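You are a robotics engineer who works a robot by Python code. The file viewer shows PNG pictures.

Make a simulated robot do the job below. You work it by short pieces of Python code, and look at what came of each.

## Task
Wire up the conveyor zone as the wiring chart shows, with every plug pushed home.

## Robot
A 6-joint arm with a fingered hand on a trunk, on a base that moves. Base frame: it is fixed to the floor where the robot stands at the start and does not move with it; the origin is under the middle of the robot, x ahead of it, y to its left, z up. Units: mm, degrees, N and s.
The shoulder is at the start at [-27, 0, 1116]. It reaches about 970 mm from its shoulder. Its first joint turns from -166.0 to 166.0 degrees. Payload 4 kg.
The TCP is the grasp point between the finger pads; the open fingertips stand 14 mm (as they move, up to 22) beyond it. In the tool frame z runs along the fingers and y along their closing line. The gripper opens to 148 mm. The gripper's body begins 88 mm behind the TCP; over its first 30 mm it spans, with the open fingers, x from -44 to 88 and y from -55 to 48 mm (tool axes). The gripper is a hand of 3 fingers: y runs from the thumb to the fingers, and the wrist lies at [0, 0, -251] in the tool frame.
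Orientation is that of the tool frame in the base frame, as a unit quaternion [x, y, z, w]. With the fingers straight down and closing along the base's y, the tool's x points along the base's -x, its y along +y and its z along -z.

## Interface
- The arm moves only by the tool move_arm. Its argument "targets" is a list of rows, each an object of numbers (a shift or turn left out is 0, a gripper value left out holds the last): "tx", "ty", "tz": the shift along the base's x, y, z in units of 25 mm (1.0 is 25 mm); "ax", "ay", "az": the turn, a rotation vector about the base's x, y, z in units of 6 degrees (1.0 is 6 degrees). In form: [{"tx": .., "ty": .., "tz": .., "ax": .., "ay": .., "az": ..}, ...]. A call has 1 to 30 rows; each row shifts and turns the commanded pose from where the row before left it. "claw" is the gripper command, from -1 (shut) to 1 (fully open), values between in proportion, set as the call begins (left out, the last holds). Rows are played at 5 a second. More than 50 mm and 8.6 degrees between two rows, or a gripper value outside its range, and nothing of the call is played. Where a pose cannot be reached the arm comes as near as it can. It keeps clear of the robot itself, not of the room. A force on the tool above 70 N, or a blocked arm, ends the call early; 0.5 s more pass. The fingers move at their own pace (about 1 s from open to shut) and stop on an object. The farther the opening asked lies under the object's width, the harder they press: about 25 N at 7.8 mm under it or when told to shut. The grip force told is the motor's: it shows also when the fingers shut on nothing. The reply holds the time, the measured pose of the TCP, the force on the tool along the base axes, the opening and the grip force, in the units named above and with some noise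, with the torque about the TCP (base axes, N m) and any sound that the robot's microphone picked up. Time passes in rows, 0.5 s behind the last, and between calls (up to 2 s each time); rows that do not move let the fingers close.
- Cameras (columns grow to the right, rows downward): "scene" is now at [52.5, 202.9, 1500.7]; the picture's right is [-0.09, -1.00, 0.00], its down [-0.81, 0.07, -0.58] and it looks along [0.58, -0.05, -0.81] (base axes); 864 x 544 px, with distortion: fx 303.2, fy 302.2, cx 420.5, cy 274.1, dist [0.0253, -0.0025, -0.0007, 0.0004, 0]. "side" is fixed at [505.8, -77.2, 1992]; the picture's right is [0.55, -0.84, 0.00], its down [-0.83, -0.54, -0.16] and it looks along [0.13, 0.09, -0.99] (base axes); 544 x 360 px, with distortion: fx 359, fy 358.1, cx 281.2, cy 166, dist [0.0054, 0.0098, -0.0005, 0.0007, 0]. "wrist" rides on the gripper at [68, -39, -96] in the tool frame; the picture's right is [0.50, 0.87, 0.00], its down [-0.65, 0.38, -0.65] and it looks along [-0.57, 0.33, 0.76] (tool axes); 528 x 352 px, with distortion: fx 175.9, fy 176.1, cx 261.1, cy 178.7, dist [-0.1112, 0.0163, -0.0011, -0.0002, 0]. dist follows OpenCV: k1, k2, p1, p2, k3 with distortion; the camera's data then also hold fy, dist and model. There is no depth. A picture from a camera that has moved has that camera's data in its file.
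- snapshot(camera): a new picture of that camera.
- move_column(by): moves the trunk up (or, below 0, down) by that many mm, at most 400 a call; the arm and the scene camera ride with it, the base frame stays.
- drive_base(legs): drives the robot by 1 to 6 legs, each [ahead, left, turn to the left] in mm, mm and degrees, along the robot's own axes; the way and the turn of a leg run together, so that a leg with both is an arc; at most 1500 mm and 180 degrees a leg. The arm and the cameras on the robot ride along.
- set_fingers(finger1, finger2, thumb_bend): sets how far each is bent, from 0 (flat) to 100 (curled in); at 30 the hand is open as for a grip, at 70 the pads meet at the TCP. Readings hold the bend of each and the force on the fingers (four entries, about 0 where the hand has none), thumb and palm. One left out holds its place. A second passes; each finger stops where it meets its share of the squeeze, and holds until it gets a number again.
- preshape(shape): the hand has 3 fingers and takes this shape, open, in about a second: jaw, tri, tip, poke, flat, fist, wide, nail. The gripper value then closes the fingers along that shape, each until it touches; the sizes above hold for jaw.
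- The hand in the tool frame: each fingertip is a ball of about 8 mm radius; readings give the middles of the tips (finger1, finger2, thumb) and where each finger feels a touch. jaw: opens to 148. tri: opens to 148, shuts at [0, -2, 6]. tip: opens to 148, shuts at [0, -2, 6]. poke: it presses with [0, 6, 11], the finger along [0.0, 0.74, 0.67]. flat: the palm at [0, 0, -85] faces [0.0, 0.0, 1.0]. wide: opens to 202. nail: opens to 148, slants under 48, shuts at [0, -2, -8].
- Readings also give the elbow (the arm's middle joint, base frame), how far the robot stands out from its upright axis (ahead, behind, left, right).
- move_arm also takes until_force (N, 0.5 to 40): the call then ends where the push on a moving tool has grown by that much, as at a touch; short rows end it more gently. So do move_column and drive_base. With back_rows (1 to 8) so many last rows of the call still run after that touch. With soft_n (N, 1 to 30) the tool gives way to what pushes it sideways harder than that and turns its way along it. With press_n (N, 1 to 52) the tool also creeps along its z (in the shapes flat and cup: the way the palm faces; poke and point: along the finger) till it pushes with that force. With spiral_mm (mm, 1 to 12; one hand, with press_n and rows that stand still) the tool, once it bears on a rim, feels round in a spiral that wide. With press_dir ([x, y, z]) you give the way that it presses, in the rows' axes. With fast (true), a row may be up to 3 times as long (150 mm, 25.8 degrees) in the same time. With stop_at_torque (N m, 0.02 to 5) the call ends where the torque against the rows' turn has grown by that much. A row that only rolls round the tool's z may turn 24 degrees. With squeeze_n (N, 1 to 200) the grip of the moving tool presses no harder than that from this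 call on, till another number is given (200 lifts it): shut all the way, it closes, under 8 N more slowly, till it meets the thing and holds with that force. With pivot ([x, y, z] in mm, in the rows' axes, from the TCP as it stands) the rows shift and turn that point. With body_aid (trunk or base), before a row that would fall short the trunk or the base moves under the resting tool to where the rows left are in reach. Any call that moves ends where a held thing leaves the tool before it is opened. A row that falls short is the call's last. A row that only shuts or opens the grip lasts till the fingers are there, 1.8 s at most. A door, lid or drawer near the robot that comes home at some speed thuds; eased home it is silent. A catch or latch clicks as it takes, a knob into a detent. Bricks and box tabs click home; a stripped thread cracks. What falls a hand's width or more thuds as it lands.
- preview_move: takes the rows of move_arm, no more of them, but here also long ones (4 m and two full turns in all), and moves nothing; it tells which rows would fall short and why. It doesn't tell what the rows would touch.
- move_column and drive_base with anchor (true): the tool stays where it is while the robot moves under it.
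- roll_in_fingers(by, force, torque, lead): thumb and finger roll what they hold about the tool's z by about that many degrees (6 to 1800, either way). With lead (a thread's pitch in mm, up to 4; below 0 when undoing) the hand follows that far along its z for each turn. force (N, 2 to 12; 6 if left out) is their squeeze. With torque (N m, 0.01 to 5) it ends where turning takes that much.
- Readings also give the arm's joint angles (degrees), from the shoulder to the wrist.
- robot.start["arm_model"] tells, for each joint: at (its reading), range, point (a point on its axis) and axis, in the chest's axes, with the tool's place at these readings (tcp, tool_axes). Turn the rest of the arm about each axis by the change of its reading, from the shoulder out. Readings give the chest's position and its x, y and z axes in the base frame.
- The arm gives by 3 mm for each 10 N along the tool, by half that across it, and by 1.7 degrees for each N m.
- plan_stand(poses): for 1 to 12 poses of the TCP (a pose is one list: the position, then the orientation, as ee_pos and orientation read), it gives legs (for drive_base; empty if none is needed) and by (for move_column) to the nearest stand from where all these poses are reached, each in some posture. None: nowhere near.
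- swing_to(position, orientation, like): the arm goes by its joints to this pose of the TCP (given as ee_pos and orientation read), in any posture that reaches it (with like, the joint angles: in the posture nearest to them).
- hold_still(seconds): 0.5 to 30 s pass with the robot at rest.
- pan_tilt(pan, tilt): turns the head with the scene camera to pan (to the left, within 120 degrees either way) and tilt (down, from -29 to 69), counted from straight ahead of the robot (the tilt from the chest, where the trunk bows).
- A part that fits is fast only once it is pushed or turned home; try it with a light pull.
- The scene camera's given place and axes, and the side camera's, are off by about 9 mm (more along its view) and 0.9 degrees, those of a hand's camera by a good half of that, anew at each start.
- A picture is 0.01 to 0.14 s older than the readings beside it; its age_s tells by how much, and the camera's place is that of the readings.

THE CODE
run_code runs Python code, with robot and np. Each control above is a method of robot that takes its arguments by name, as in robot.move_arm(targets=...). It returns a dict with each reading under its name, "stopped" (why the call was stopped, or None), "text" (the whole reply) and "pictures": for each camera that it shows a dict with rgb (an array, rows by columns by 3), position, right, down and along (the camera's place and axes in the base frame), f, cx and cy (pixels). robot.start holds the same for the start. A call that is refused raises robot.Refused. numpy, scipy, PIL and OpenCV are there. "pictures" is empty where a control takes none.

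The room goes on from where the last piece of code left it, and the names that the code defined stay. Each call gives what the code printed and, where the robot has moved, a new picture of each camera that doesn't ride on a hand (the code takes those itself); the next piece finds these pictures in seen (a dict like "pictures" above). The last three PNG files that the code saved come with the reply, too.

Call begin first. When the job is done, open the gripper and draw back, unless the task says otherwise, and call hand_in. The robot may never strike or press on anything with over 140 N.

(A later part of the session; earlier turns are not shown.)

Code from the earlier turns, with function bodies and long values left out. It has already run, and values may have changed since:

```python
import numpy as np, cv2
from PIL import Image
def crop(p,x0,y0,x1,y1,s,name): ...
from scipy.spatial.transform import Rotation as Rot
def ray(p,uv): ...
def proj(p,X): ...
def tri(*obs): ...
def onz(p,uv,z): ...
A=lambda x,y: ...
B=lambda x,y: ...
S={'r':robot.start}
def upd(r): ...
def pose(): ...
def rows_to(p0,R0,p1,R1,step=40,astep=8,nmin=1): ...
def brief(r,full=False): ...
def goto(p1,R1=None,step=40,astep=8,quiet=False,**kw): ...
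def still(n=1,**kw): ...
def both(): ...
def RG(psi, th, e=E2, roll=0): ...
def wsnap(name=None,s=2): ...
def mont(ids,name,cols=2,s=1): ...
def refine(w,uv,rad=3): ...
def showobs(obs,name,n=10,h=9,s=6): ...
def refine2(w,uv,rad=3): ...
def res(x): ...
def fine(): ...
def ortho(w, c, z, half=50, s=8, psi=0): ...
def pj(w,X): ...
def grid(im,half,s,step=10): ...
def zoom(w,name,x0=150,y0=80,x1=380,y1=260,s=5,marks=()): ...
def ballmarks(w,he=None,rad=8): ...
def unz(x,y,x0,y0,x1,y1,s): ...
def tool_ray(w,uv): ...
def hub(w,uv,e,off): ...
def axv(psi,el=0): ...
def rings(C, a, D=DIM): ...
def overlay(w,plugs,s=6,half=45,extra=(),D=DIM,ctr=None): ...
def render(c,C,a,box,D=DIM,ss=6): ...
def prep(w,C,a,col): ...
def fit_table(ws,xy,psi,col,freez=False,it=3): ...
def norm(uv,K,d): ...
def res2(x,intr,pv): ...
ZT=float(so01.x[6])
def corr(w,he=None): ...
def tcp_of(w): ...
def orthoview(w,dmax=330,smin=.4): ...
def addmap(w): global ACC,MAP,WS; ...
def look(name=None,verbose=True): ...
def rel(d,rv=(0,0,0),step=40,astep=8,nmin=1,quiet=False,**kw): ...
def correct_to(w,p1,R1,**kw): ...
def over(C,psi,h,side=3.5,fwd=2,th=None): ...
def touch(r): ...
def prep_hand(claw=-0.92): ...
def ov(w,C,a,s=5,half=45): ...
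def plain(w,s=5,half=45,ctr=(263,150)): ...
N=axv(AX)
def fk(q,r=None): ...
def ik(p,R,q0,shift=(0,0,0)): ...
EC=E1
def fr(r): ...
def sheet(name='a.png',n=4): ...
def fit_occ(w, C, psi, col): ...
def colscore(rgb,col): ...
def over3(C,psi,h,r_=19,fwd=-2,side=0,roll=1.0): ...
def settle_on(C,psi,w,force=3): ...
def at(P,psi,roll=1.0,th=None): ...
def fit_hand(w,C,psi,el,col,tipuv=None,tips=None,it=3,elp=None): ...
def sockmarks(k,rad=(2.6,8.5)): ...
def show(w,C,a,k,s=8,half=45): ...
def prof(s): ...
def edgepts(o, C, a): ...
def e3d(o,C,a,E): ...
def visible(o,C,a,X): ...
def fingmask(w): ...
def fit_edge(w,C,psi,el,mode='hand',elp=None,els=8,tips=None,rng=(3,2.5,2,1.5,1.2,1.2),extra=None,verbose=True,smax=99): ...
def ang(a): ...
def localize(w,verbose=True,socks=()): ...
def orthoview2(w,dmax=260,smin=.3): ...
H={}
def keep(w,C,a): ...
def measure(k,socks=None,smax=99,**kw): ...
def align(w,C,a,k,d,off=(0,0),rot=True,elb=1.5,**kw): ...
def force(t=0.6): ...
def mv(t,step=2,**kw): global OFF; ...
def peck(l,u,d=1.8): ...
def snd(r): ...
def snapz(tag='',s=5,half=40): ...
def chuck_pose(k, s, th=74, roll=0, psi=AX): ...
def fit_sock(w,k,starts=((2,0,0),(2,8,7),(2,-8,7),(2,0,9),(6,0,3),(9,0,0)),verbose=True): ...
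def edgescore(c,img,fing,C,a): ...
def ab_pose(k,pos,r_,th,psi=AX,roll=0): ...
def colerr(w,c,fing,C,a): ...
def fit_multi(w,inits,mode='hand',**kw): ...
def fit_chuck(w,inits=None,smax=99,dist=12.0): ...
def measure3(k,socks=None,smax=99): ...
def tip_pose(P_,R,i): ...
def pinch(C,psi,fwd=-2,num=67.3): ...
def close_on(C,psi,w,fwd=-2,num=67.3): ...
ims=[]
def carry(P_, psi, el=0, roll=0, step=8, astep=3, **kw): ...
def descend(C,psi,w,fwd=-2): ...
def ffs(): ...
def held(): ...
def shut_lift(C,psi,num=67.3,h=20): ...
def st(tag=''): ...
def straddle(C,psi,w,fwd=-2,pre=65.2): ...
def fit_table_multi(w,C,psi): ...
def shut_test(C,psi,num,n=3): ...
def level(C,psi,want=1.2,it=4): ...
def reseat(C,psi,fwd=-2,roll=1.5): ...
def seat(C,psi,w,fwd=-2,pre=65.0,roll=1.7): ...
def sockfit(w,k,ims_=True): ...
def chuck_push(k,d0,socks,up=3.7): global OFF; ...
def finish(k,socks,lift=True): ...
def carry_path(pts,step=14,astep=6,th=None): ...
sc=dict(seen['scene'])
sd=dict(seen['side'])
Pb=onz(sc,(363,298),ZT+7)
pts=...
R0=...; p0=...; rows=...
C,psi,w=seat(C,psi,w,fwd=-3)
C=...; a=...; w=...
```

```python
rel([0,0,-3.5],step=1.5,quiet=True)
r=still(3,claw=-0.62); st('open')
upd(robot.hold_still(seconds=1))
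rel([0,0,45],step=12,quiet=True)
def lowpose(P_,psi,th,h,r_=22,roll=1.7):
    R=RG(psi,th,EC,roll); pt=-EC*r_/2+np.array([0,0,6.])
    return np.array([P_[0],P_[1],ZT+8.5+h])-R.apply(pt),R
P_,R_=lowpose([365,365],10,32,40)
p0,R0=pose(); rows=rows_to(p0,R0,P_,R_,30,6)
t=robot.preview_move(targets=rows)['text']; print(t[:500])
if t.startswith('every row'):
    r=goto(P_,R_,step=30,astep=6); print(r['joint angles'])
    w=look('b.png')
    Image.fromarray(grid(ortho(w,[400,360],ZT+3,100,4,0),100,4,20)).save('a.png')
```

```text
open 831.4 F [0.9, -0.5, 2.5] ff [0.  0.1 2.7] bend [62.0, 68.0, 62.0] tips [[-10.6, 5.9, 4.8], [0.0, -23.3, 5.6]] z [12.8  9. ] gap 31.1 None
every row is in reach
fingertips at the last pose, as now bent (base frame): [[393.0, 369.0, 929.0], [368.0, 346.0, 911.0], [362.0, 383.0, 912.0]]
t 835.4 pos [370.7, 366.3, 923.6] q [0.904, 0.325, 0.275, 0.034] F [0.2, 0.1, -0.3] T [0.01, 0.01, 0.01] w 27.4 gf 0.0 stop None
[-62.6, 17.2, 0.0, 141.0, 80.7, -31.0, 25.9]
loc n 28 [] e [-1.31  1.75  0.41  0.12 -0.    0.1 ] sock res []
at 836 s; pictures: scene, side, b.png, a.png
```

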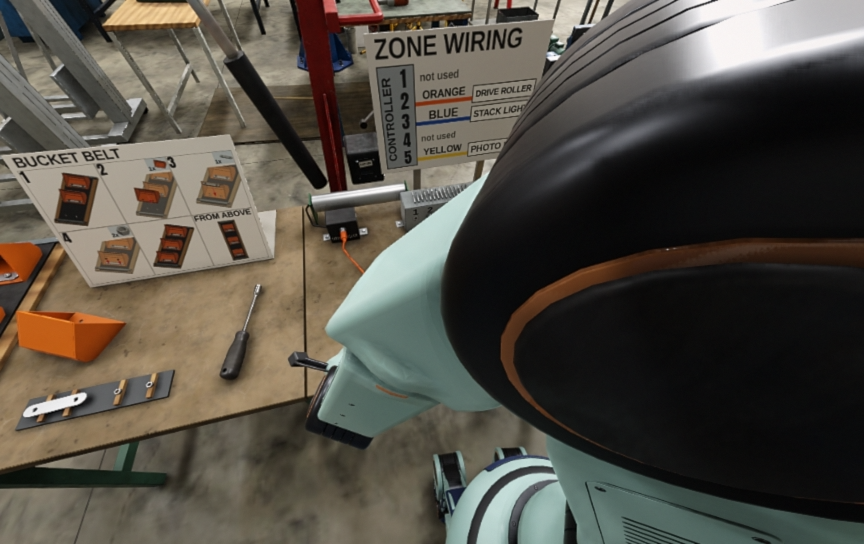

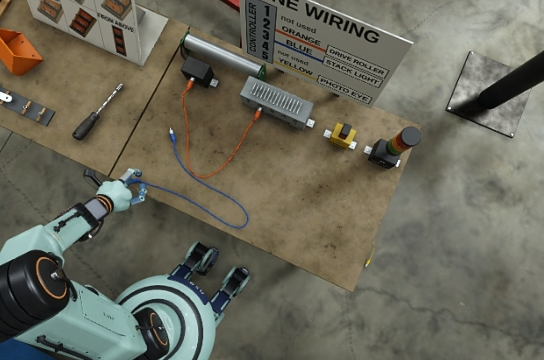

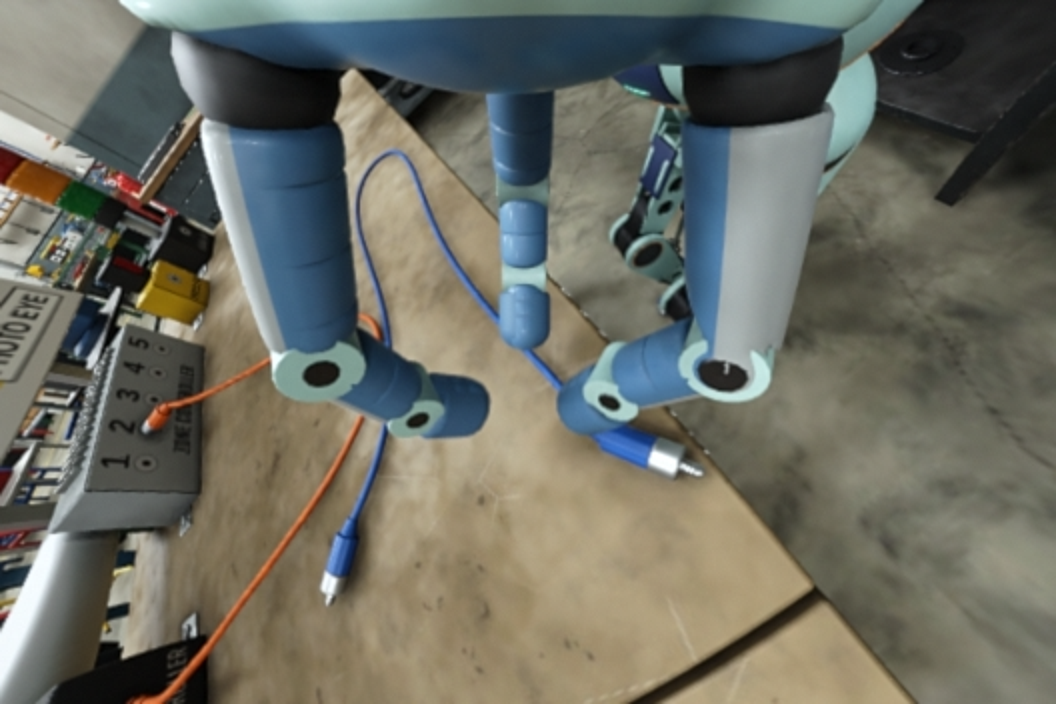

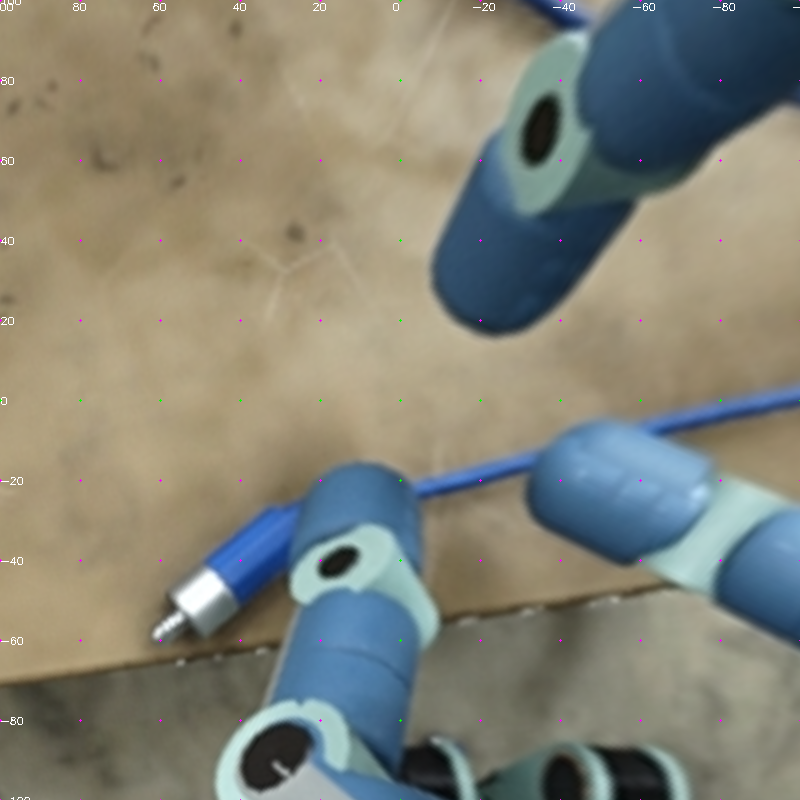

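```python
correct_to(w,*lowpose([361,338],10,32,8),step=10,quiet=True)
r=rel([0,0,-12],step=1.5,until_force=1.5,quiet=True); st('touch')
rel([0,0,1.2],quiet=True); st()
r=rel(axv(5)*88,step=6,quiet=True); st('sweep')
upd(robot.hold_still(seconds=1.5))
rel([-3,0,0],quiet=True); rel([-3,0,40],step=12,quiet=True)
w=look('b.png')
Image.fromarray(grid(ortho(w,[470,340],ZT+3,120,4,0),120,4,20)).save('a.png')
```

```text
touch 839.1 F [0.0, -0.5, 0.6] ff [0.1 0.5 0.4] bend [62.0, 63.0, 62.0] tips [[-17.6, 10.5, 6.0], [0.2, -22.4, 6.1]] z [7.6 8.2] gap 37.4 stopped in row 7: the force on the tool chang
 839.5 F [-0.1, -0.4, -0.1] ff [0.  0.1 0.1] bend [62.0, 63.0, 62.0] tips [[-18.9, 11.8, 6.0], [0.2, -22.4, 6.1]] z [8.7 9.6] gap 39.2 None
sweep 842.9 F [0.3, 0.0, -0.6] ff [0.1 0.  0.1] bend [62.0, 63.0, 62.0] tips [[-18.9, 11.8, 6.0], [0.2, -22.4, 6.1]] z [11.3 12. ] gap 39.2 None
loc n 45 [] e [-0.41  1.2  -0.18  0.09  0.04 -0.02] sock res []
at 847 s; pictures: scene, side, b.png, a.png
```

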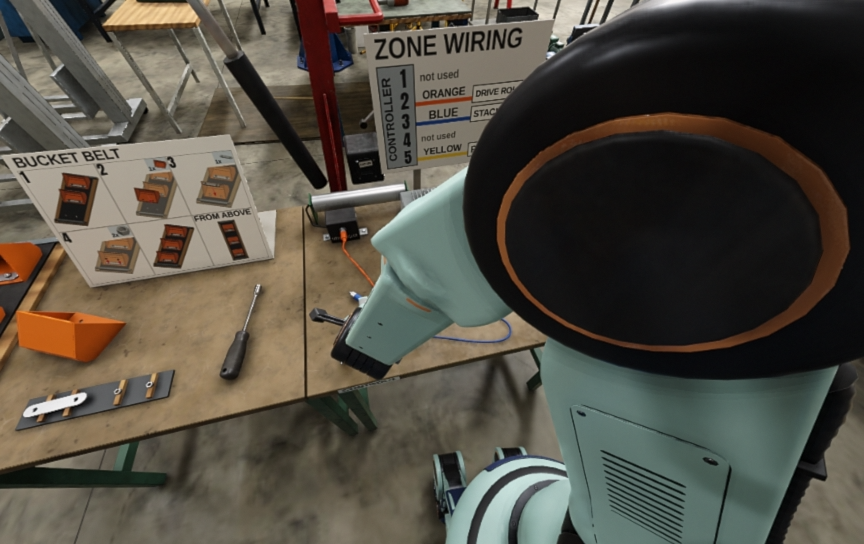

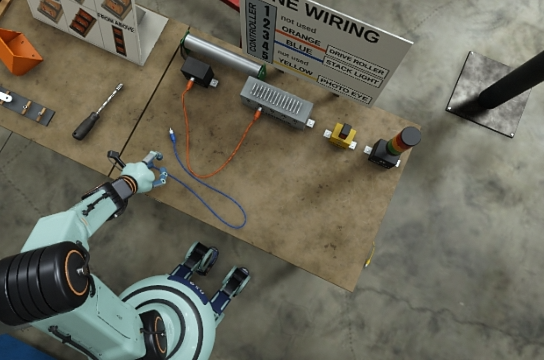

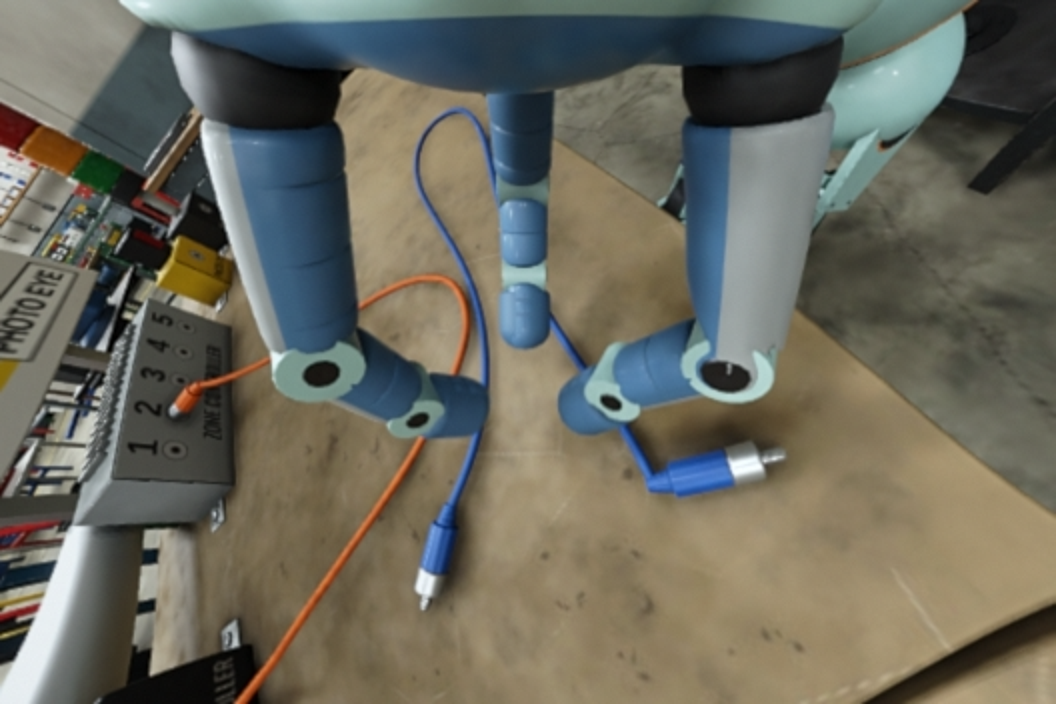

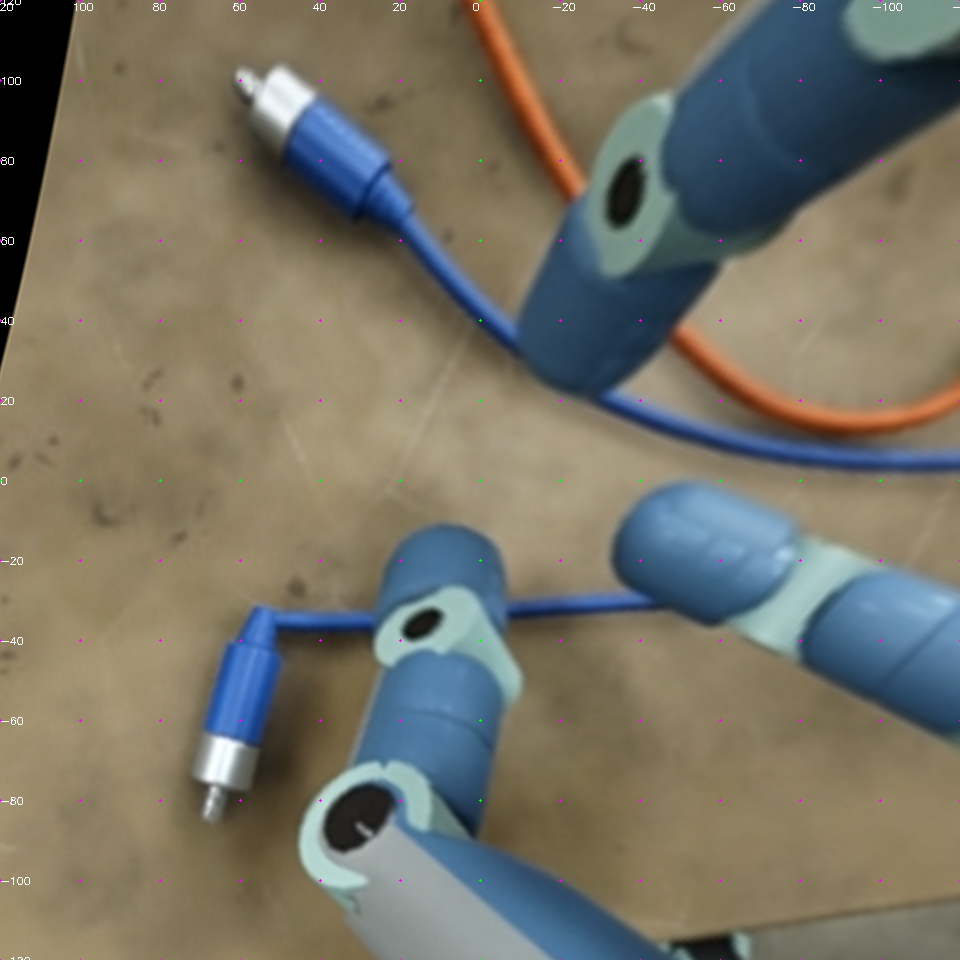

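```python
ims.clear()
C,a=fit_table_multi(w,[548,377],50); psi=ang(a)[0]; ims.append(ov(w,C,a,4,50))
goto(*over3(C+axv(psi+90)*12,psi,35,18,-8),step=25,astep=6,quiet=True); w=look()
C,a=fit_table_multi(w,C,psi); psi=ang(a)[0]; ims.append(ov(w,C,a,4,50))
C,psi,w=straddle(C,psi,w,fwd=-3)
def seat2(C,psi,w,fwd=-3,roll=1.7,back=0.0):
    correct_to(w,*over3(C,psi,6,20,fwd,roll=roll),step=4,astep=4,quiet=True,claw=-0.67); w=look(verbose=False)
    C2,a2=fit_table_multi(w,C,psi); ims.append(ov(w,C2,a2,4,50))
    if np.linalg.norm(C2-C)<8: C,psi=C2,ang(a2)[0]
    correct_to(w,*over3(C,psi,3,20,fwd,roll=roll),step=2,astep=3,quiet=True)
    r=rel([0,0,-7.2],step=.8,until_force=3.5,quiet=True); st('down'); print(touch(r))
    if back: rel([0,0,back],quiet=True)
    w=look(verbose=False); st('look')
    C,a=fit_edge(w,C,psi,0,'table'); ims.append(ov(w,C,a,4,50))
    return C,ang(a)[0],w
C,psi,w=seat2(C,psi,w)
sheet('a.png',3)
```

```text
scores [1.74, 1.74, 1.74, 1.74, 1.74, 1.74]
C [546.4  375.71 868.27] psi 49.7 el 0.0 tips axial [-104.3  -79.7] dist [61.8, 87.0] up [42.4 43.3] n 111 rms 0.39 sd [0.2 0.1 0.1 0.5 0.2]
loc n 40 [] e [-1.16  1.2  -0.16  0.07  0.01 -0.03] sock res []
   scores [1.76, 1.76, 1.76, 1.76, 1.76, 1.76]
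C [545.75 375.9  868.28] psi 50.0 el 0.0 tips axial [-8.8 -8.7] dist [36.7, 48.3] up [36. 36.] n 54 rms 0.38 sd [0.3 0.2 0.1 0.7 0.2]
   scores [1.46, 1.37, 1.36, 1.35, 1.35, 1.35]
C [545.03 377.23 868.28] psi 48.5 el 0.0 tips axial [-3.6 -4.9] dist [25.8, 22.9] up [14.  14.8] n 51 rms 0.26 sd [0.4 0.4 0.1 1.3 0.2]
   scores [1.26, 1.26, 1.26, 1.26, 0.92, 0.92]
C [545.42 376.   868.29] psi 50.1 el 0.0 tips axial [-2.7 -1.8] dist [17.2, 21.1] up [7.2 7.2] n 70 rms 0.40 sd [0.2 0.2 0.1 0.4 0.2]
down 861.1 F [0.5, -0.5, 1.7] ff [0.  0.7 0.4] bend [64.0, 64.0, 63.0] tips [[-16.5, 10.2, 6.4], [0.6, -20.8, 6.1]] z [7.5 8.1] gap 35.4 stopped in row 7: the force on the tool chang
['touch: [-, [-24.1, 8.9, 11.3], [-4.9, -20.8, 14.7]]']
look 861.6 F [0.5, 0.2, 2.2] ff [0.1 1.3 0.9] bend [64.0, 63.0, 64.0] tips [[-16.5, 10.2, 6.4], [0.6, -20.8, 6.1]] z [7.8 8.5] gap 35.4 None
C [545.53 376.05 868.29] psi 51.0 el 0.0 tips axial [-2.6 -2.7] dist [17.2, 18.4] up [1.2 1.8] n 71 rms 0.32 sd [0.2 0.2 0.1 0.4 0.2]
at 862 s; pictures: scene, side, a.png
```

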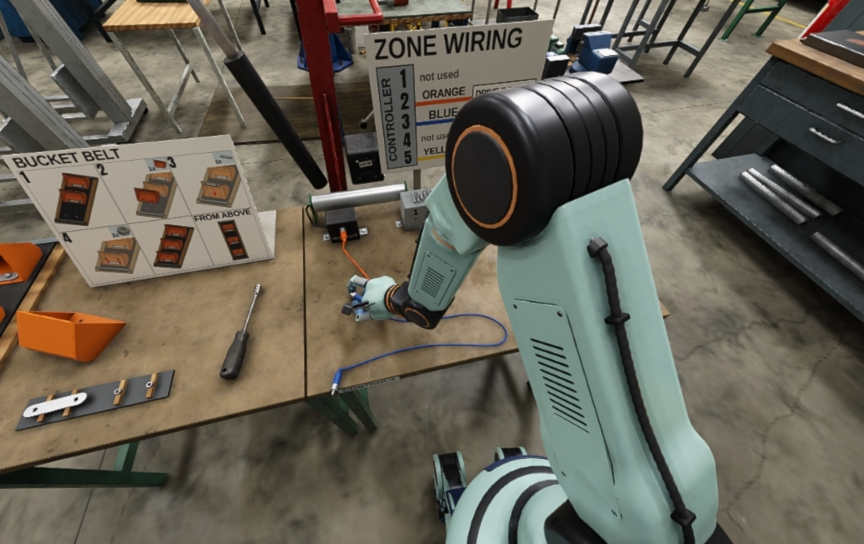

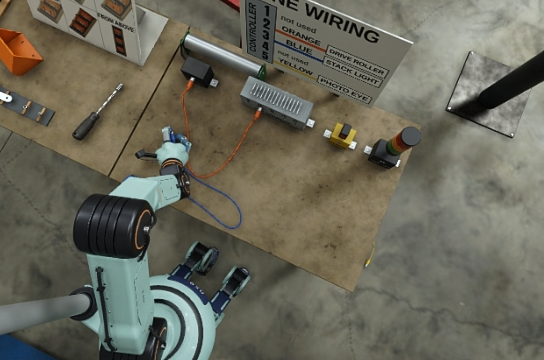

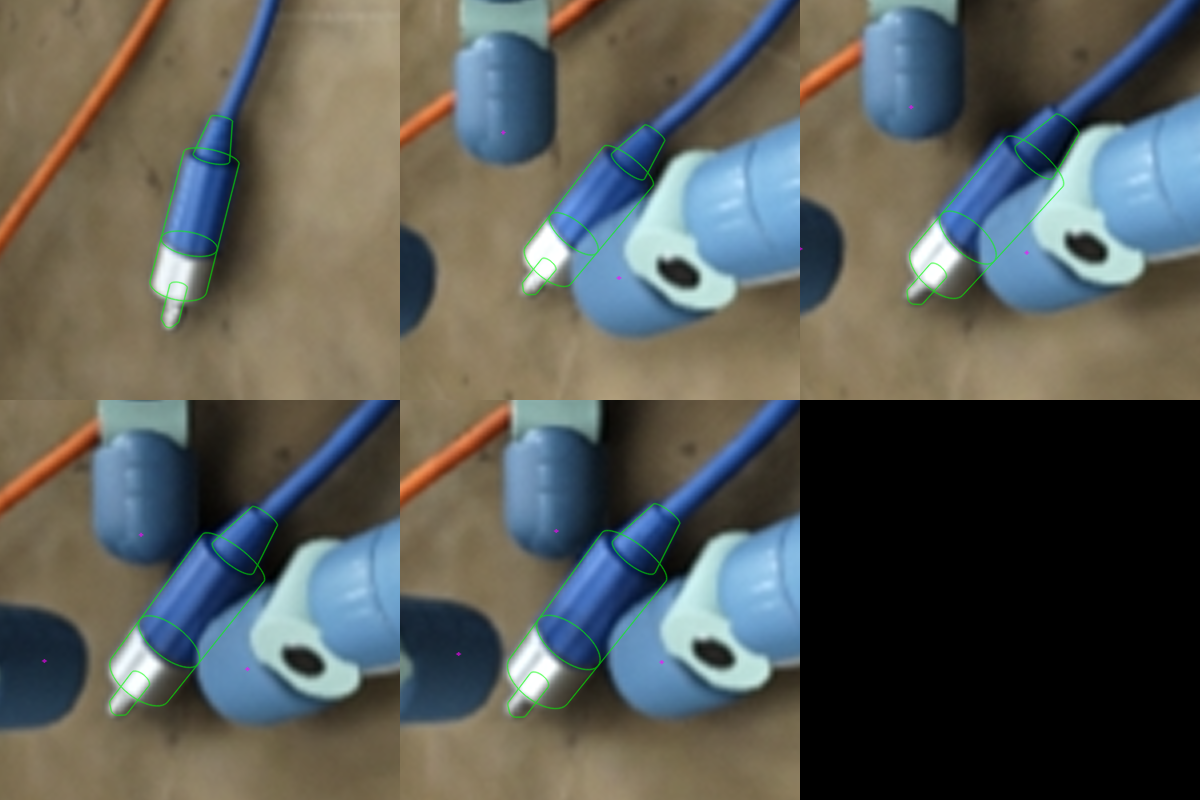

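```python
ims.clear()
r=rel([0,0,-0.9],nmin=2,quiet=True,claw=-0.82,squeeze_n=200); st('shut'); print(touch(r),r['gripper_width'],r['gripper_force'])
r=upd(robot.hold_still(seconds=.5)); st('wait'); print(touch(r))
r=rel([0,0,5],step=2.5,quiet=True); st('lift'); print(touch(r))
w=look(verbose=False); st('hold'); print(touch(S['r']))
C2,a2=fit_multi(w,[(C+[0,0,4]+axv(psi)*u,psi+dp,0) for u in (0,) for dp in (-6,0,6)]); ims.append(ov(w,C2,a2,6,40)); ims.append(plain(w,6,40,(265,152)))
sheet('a.png',2)
```

```text
shut 862.5 F [0.1, 0.2, 0.0] ff [3.1 5.2 5.4] bend [72.0, 68.0, 65.0] tips [[-10.0, 7.5, 3.7], [0.5, -13.8, 5.1]] z [11.7 10.3] gap 23.8 None
['touch: [[3.8, 0.3, 9.8], [-8.1, 3.1, 5.0], [-3.7, -8.8, 6.2]]'] 15.5 6.3
wait 863.0 F [-1.0, 0.4, -0.4] ff [0.  3.9 3.8] bend [71.0, 67.0, 66.0] tips [[-12.1, 7.5, 6.0], [-0.2, -15.3, 5.2]] z [8.7 9.1] gap 25.7 None
['touch: [-, [-9.3, 1.5, 5.6], [-2.6, -9.7, 6.4]]']
lift 863.7 F [-0.9, 0.5, 0.3] ff [0.1 2.6 2.5] bend [70.0, 67.0, 66.0] tips [[-12.4, 6.9, 5.3], [0.3, -14.9, 5.6]] z [14.3 14.9] gap 25.2 None
['touch: [-, [-10.6, 1.5, 6.0], [-4.8, -11.3, 7.6]]']
hold 864.2 F [-0.2, -1.2, -0.1] ff [0.  3.4 3.3] bend [70.0, 67.0, 66.0] tips [[-12.4, 6.9, 5.3], [0.3, -15.1, 4.7]] z [14.4 15.4] gap 25.4 None
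['touch: [-, [-11.2, 0.8, 5.8], [-3.8, -9.5, 6.2]]']
   scores [0.79, 0.66, 0.46]
C [544.28 375.14 875.57] psi 50.4 el -3.3 tips axial [-0.6 -1. ] dist [12.7, 12.8] up [-0.1  1. ] n 42 rms 0.24 sd [0.7 0.2 0.9 0.8 1.2]
at 864 s; pictures: scene, side, a.png
```

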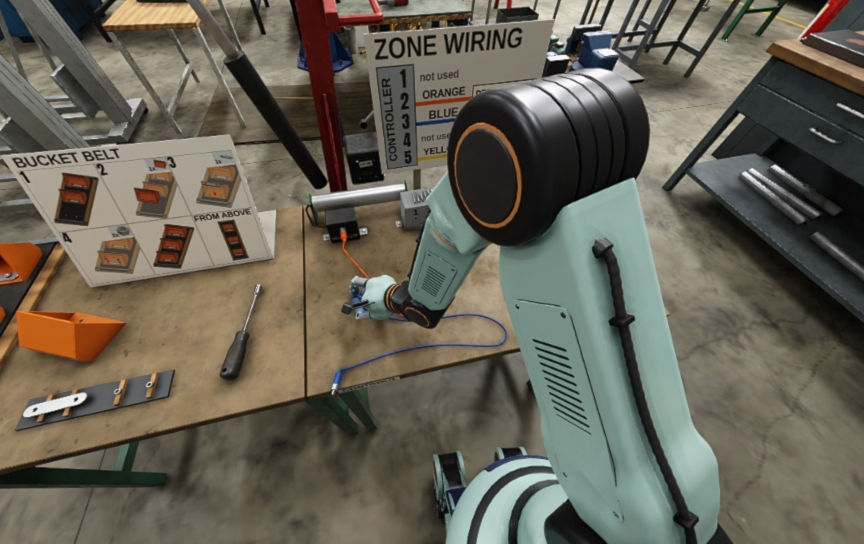

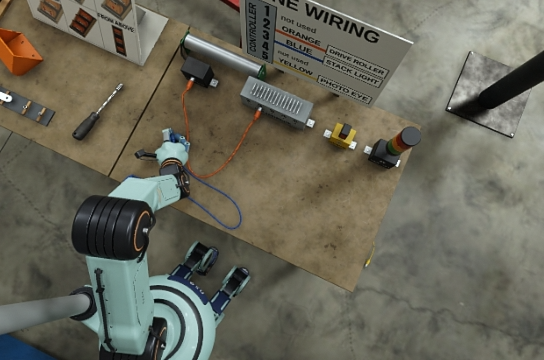

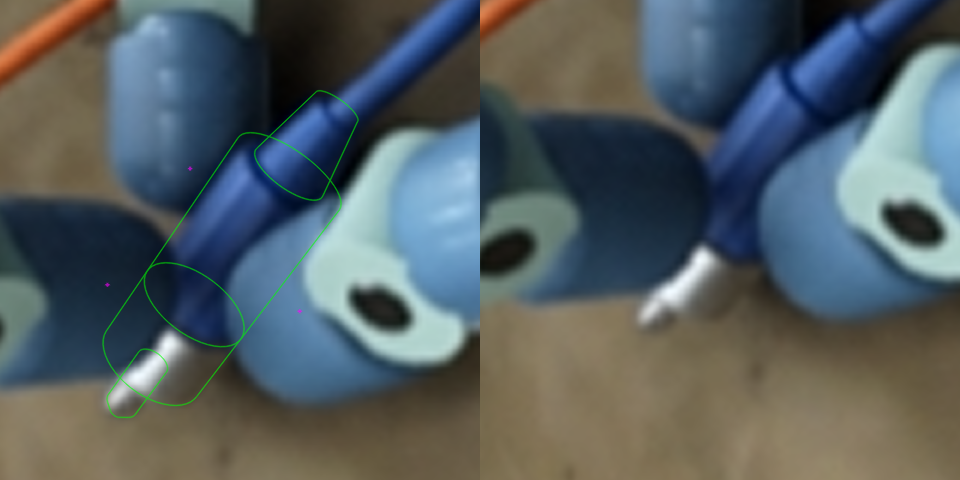

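```python
keep(w,C2,a2)
r=carry_path([([556,368,ZT+22],45,-3),([625,295,ZT+25],15,-3),([640,190,ZT+27],-12,-3),([680,90,ZT+20],-28,-3)],step=14,astep=5)
q=robot.snapshot(camera='side')['pictures']['side']; crop(q,100,80,430,300,3,'a.png')
if held():
    r=carry_path([([715,-60,ZT+15],-35,-3),([735,-200,ZT+14],-20,-3),([760,-240,ZT+13],2,-3)],step=14,astep=5)
w=look('b.png'); st('at')
```

```text
carry 869.8 F [0.2, 0.4, -0.6] ff [0.1 2.5 2.6] bend [70.0, 67.0, 66.0] tips [[-13.0, 6.9, 5.9], [-0.4, -15.7, 6.5]] z [17.9 17.2] gap 25.9 None
carry 875.9 F [0.7, -0.3, 0.5] ff [0.  2.3 2.4] bend [70.0, 67.0, 66.0] tips [[-13.0, 6.9, 5.9], [-0.4, -15.7, 6.5]] z [12.7 12. ] gap 25.9 None
loc n 8 [] e [ 0.59 -1.23 -0.24 -0.01 -0.03  0.02] sock res []
at 876.6 F [0.0, -0.3, -0.1] ff [0.  2.3 2.5] bend [70.0, 67.0, 66.0] tips [[-12.8, 5.5, 5.2], [-0.4, -15.7, 6.5]] z [12.7 12. ] gap 24.6 None
at 877 s; pictures: scene, side, a.png, b.png
```

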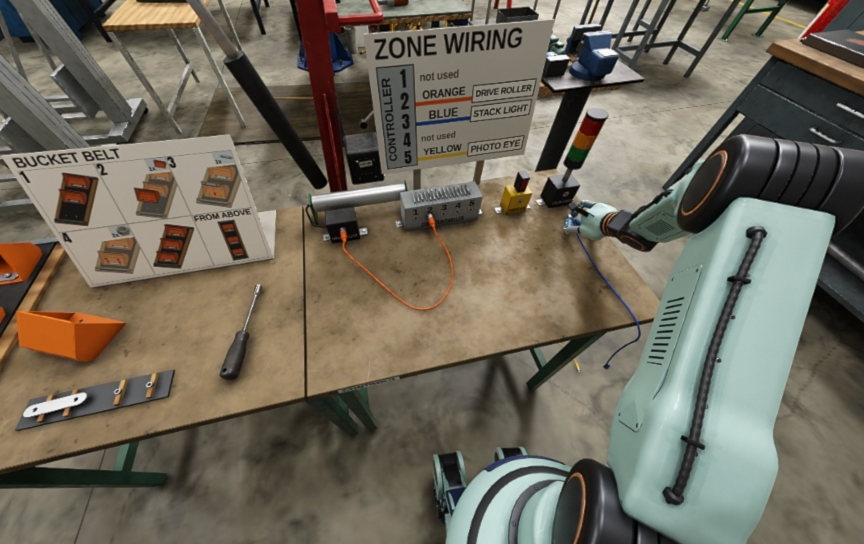

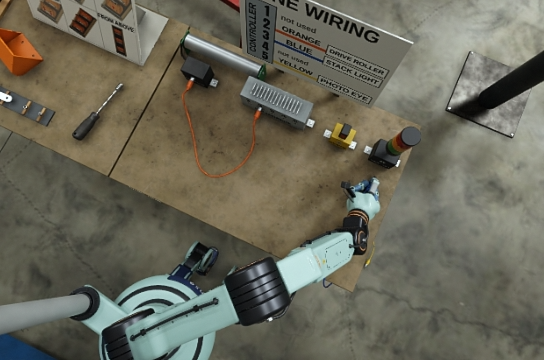

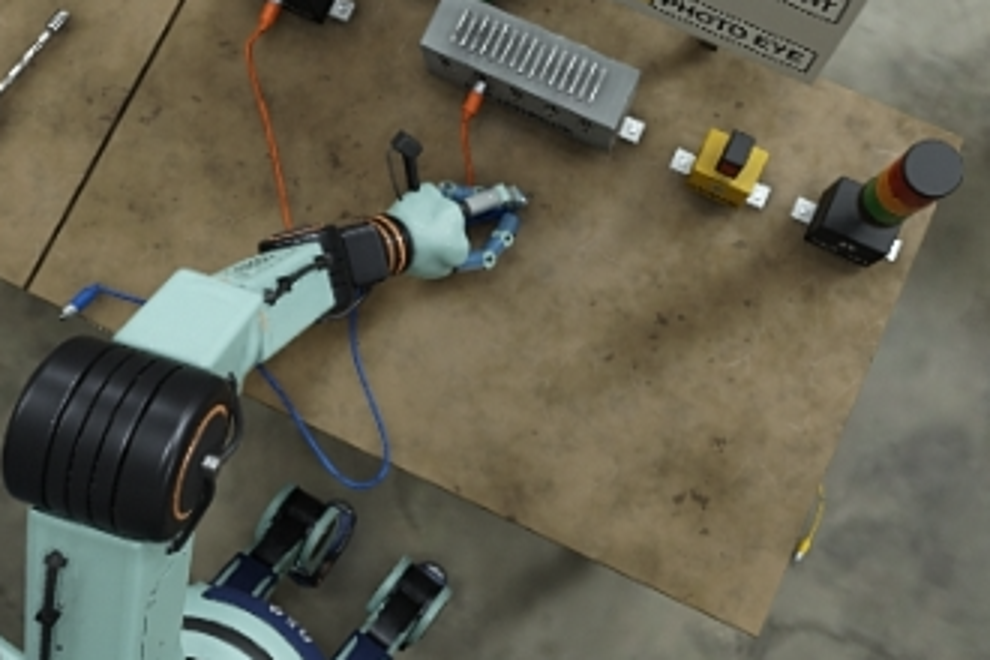

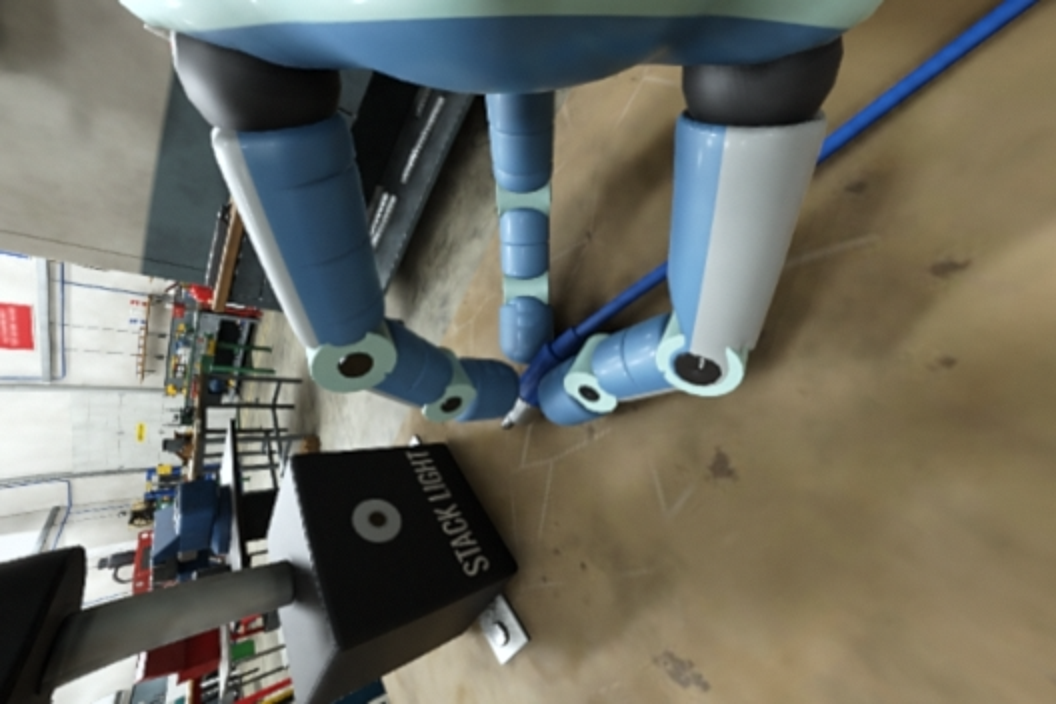

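```python
r=rel([0,0,-1.5],quiet=True); st('low')
p0,R0=pose()
rows=[]; pts=[(p0+[-15,60,0],12),(p0+[-28,180,0],16),(p0+[-38,290,0],14)]
pa,Ra=p0,R0
for p1,dps in pts:
    R1=Rot.from_euler('z',dps,degrees=True)*R0; rows+=rows_to(pa,Ra,p1,R1,13,4); pa,Ra=p1,R1
r=upd(robot.move_arm(targets=rows)); st('tow')
w=look('b.png'); st('at'); print(touch(S['r']))
p,R=tcp_of(w); C=p+R.apply(H['C']);ps,el=ang(R.apply(H['a']))
C,a=fit_multi(w,[(C+d,ps+dp,el) for d in (0*N,-2*N) for dp in (-6,0,6)]); Image.fromarray(np.hstack([ov(w,C,a,6,40),plain(w,6,40,(265,152))])).save('a.png')
```

```text
low 880.0 F [0.3, 0.5, -0.8] ff [0.1 2.1 2.2] bend [70.0, 67.0, 66.0] tips [[-11.6, 7.6, 5.6], [-0.7, -14.1, 6.2]] z [12.9 11.4] gap 24.3 None
tow 885.4 F [1.1, -1.8, 2.4] ff [0.1 1.5 0.5] bend [67.0, 66.0, 67.0] tips [[-12.5, 8.3, 5.8], [-0.7, -14.1, 6.2]] z [11.9 10.9] gap 25.3 None
loc n 61 [] e [ 1.02 -0.94 -0.7  -0.06 -0.05 -0.01] sock res []
at 886.0 F [0.3, -1.0, 1.5] ff [0.  1.3 0.8] bend [67.0, 67.0, 67.0] tips [[-12.5, 8.3, 5.8], [-0.7, -14.1, 6.2]] z [11.8 10.8] gap 25.3 None
['touch: [-, [-12.0, 1.6, 6.6], [-4.5, -8.1, 9.2]]']
   scores [1.08, 1.07, 0.83, 0.83, 0.65, 0.62]
C [721.44  48.23 869.55] psi 25.8 el -1.0 tips axial [-1.2  2.8] dist [13.2, 12.5] up [3.5 2.5] n 63 rms 0.46 sd [0.5 0.4 0.7 1.  1.3]
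at 886 s; pictures: scene, side, b.png, a.png
```

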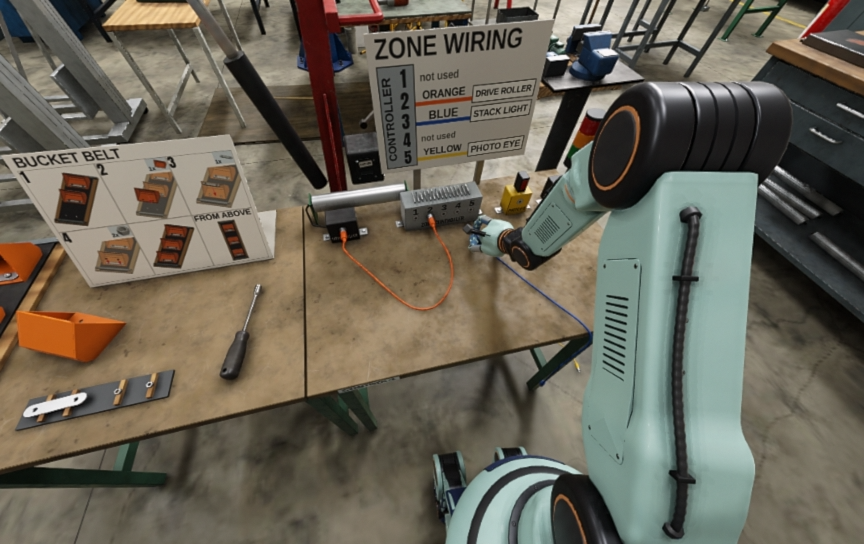

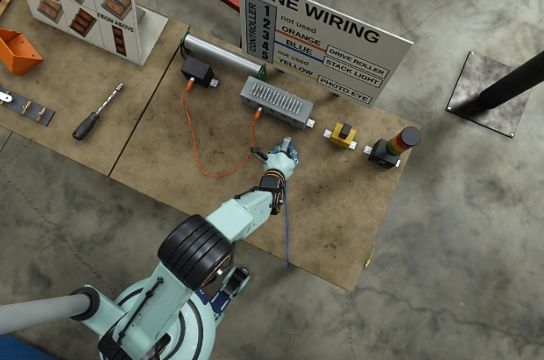

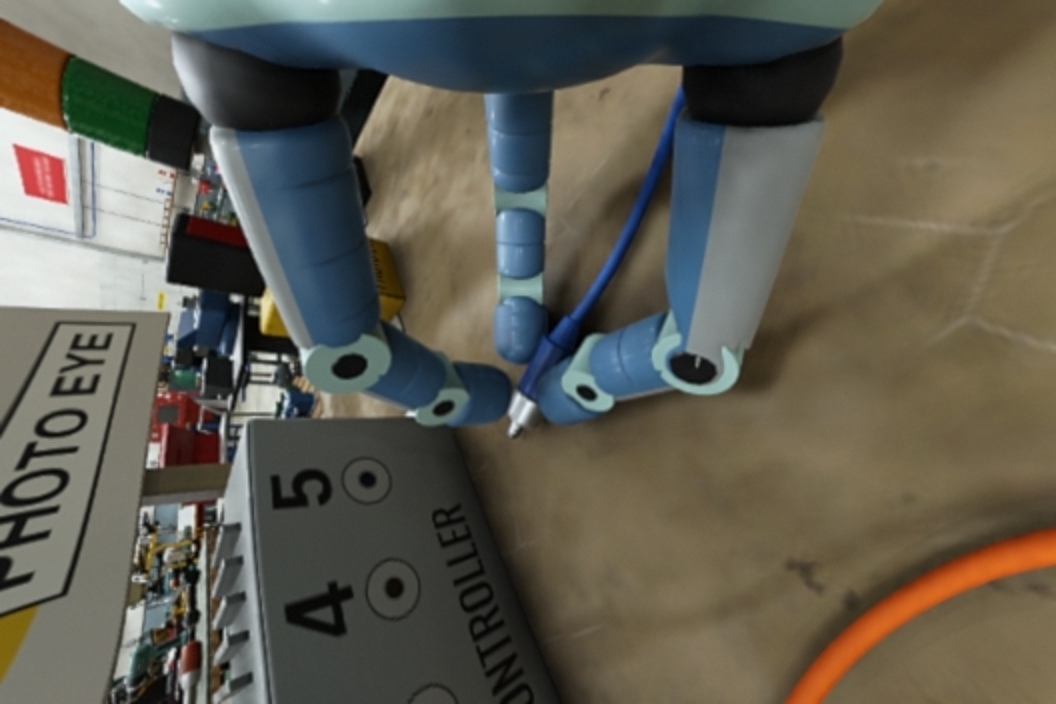

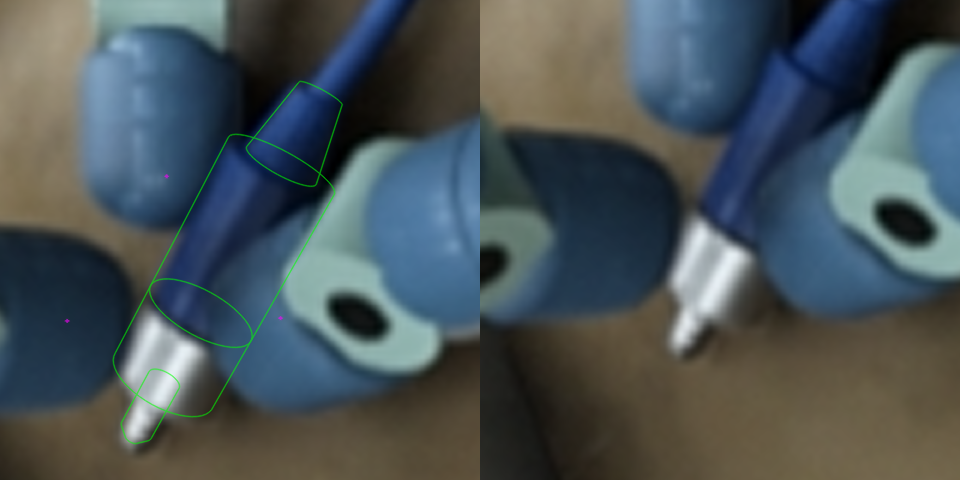

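```python
ims.clear()
r=rel([0,0,-7],step=.8,until_force=6,quiet=True); st('down'); print(touch(r))
w=look(verbose=False); st('look'); print(touch(S['r']))
C,a=fit_multi(w,[(np.array([C[0],C[1],ZT+7.3])+axv(ang(a)[0])*u,ang(a)[0]+dp,0) for u in (0,2) for dp in (-4,0,4)],'table'); ims.append(ov(w,C,a,6,40)); ims.append(plain(w,6,40,(265,152)))
sheet('a.png',2)
```

```text
down 890.9 F [0.3, -0.2, 7.5] ff [0.  3.2 5.7] bend [67.0, 66.0, 66.0] tips [[-10.5, 10.6, 5.3], [-0.3, -12.5, 4.8]] z [10.5  8.7] gap 25.3 None
['touch: [-, [-10.5, 4.2, 6.3], [-4.1, -11.9, 12.4]]']
look 891.5 F [0.2, 0.0, 7.0] ff [0.  3.3 5.8] bend [67.0, 66.0, 66.0] tips [[-10.5, 10.6, 5.3], [-0.3, -12.5, 4.8]] z [10.5  8.7] gap 25.3 None
['touch: [-, [-10.1, 3.6, 6.4], [-3.6, -11.8, 12.1]]']
   scores [0.87, 0.81, 0.81, 0.8, 0.79, 0.79]
C [722.56  47.82 868.3 ] psi 27.4 el 0.0 tips axial [-1.   1.9] dist [12.8, 12.8] up [3.5 1.8] n 65 rms 0.39 sd [0.2 0.2 0.1 0.5 0.2]
at 892 s; pictures: scene, side, a.png
```

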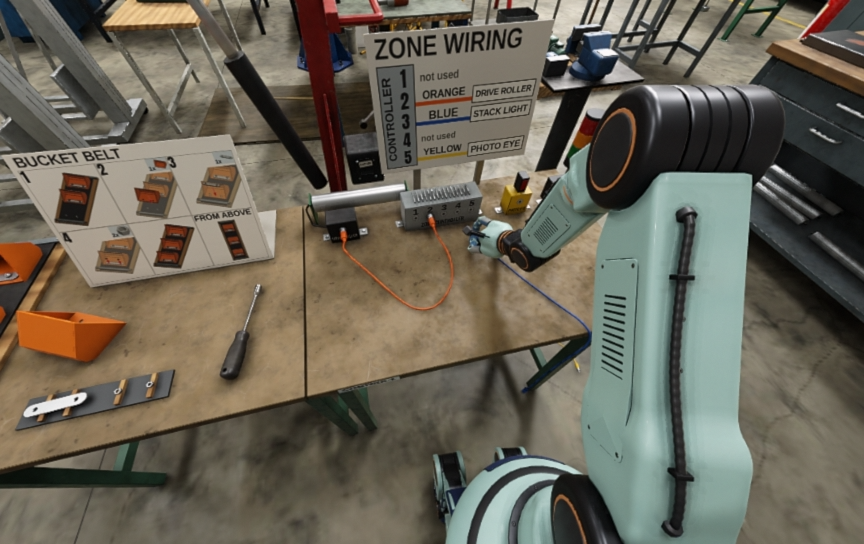

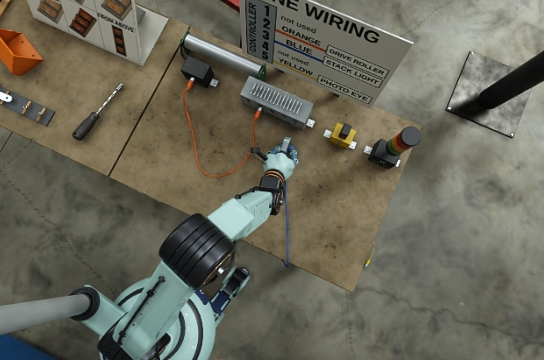

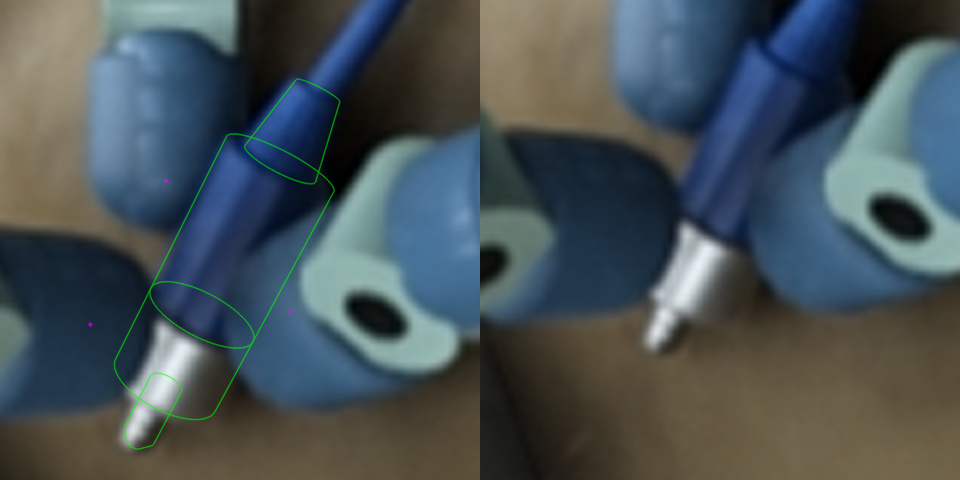

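```python
ims.clear()
psi=ang(a)[0]; C0=C.copy()
r=rel([0,0,3],nmin=2,quiet=True,claw=-0.68); st('open')
w=look(verbose=False)
C,a=fit_edge(w,C,psi,0,'table'); psi=ang(a)[0]; ims.append(ov(w,C,a,4,50)); print('moved',(C-C0).round(1))
correct_to(w,*over3(C,psi,2.5,19.5,-5,roll=1.7),step=2,astep=4,quiet=True)
r=rel([0,0,-6.4],step=.8,until_force=3,quiet=True); st('down'); print(touch(r))
w=look(verbose=False); st('look')
C,a=fit_edge(w,C,psi,0,'table'); psi=ang(a)[0]; ims.append(ov(w,C,a,4,50)); print('moved',(C-C0).round(1))
sheet('a.png',2)
```

```text
open 895.1 F [-0.3, -1.1, 2.0] ff [0.  0.  1.9] bend [65.0, 64.0, 64.0] tips [[-14.2, 13.2, 5.3], [0.8, -15.6, 5.1]] z [9.2 8.3] gap 32.5 None
C [724.28  46.07 868.28] psi 28.6 el 0.0 tips axial [-3.6  1.8] dist [14.6, 18.7] up [2.4 1.8] n 132 rms 0.16 sd [0.5 0.3 0.1 1.1 0.2]
moved [ 1.7 -1.8 -0. ]
down 899.9 F [1.0, 0.3, 0.5] ff [0.1 0.1 0.5] bend [64.0, 64.0, 64.0] tips [[-17.7, 9.8, 6.5], [0.8, -18.7, 5.5]] z [5.8 8.6] gap 34.0 stopped in row 4: the force on the tool chang
['touch: [-, -, [-4.9, -21.1, 15.3]]']
look 900.5 F [0.0, 0.0, 1.5] ff [0.  0.1 0.5] bend [64.0, 64.0, 63.0] tips [[-17.7, 9.8, 6.5], [0.1, -19.4, 5.7]] z [5.8 7.8] gap 34.2 None
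C [726.41  43.08 868.28] psi 29.0 el -0.0 tips axial [-6.3 -5.9] dist [12.6, 21.6] up [-0.3  1.7] n 129 rms 0.11 sd [0.5 0.4 0.1 1.  0.2]
moved [ 3.8 -4.7 -0. ]
at 901 s; pictures: scene, side, a.png
```

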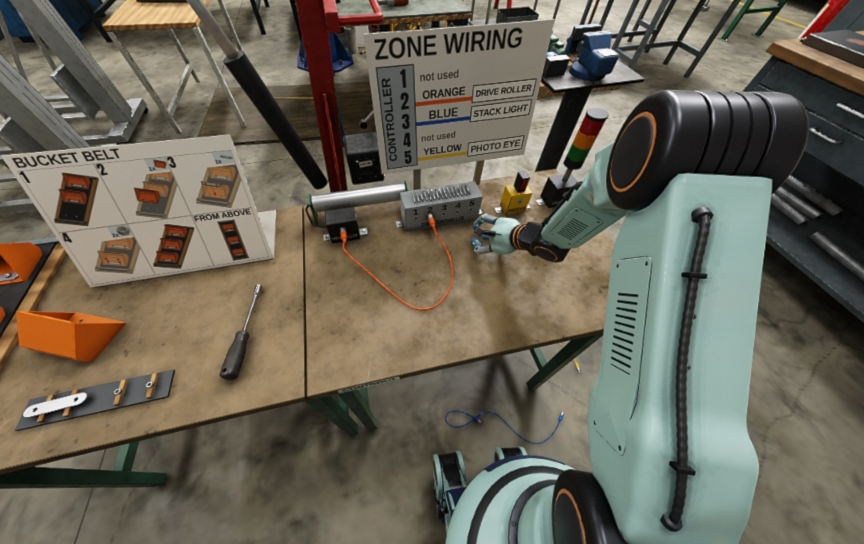

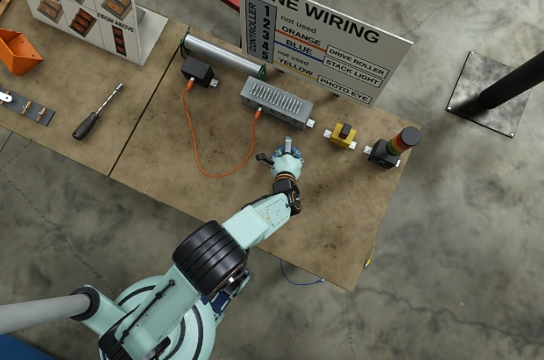

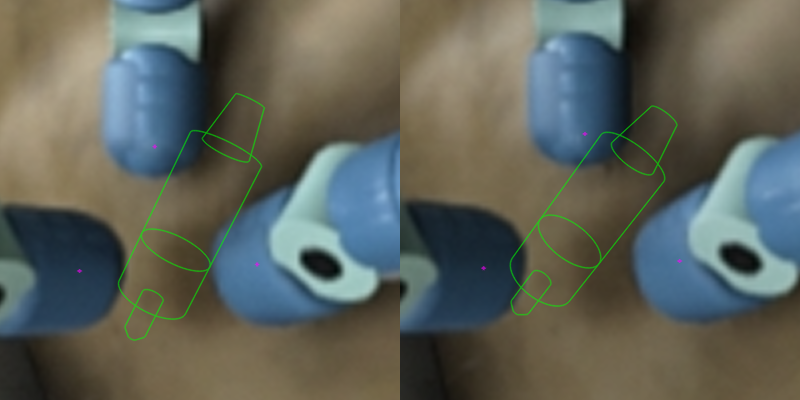

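```python
r=rel([-20,0,70],step=20,quiet=True,claw=-0.55); 
goto([520,-120,1080],RG(0,20,EC),step=30,astep=6); print(S['r']['joint angles'])
sc=dict(robot.snapshot(camera='scene')['pictures']['scene']); sc['done']=True
for uv in ((447,415),(478,420),(520,438),(545,441),(563,413),(447,453),(510,448)): print(uv,onz(sc,uv,3).round(0))
out=[]
for pan,tilt in ((-118,35),(-60,40),(118,35),(60,40)):
    r=upd(robot.pan_tilt(pan=pan,tilt=tilt)); q=dict(robot.snapshot(camera='scene')['pictures']['scene']); q['done']=True; out.append(q)
r=upd(robot.pan_tilt(pan=-5,tilt=54.5))
SURV=out
Image.fromarray(np.vstack([np.hstack([out[1]['rgb'],out[0]['rgb']]),np.hstack([out[2]['rgb'],out[3]['rgb']])])).save('a.png')
```

```text
t 906.7 pos [567.5, -76.1, 1044.4] q [0.918, 0.311, 0.244, 0.028] F [0.1, -1.0, -0.1] T [0.01, 0.01, 0.03] w 33.7 gf 0.0 stop None
[26.2, 4.6, 0.0, 121.4, -136.7, -30.5, 172.6]
(447, 415) [442. 119.   3.]
(478, 420) [409. -16.   3.]
(520, 438) [ 324. -184.    3.]
(545, 441) [ 305. -288.    3.]
(563, 413) [ 407. -405.    3.]
(447, 453) [295. 140.   3.]
(510, 448) [ 291. -130.    3.]
at 919 s; pictures: scene, side, a.png
```

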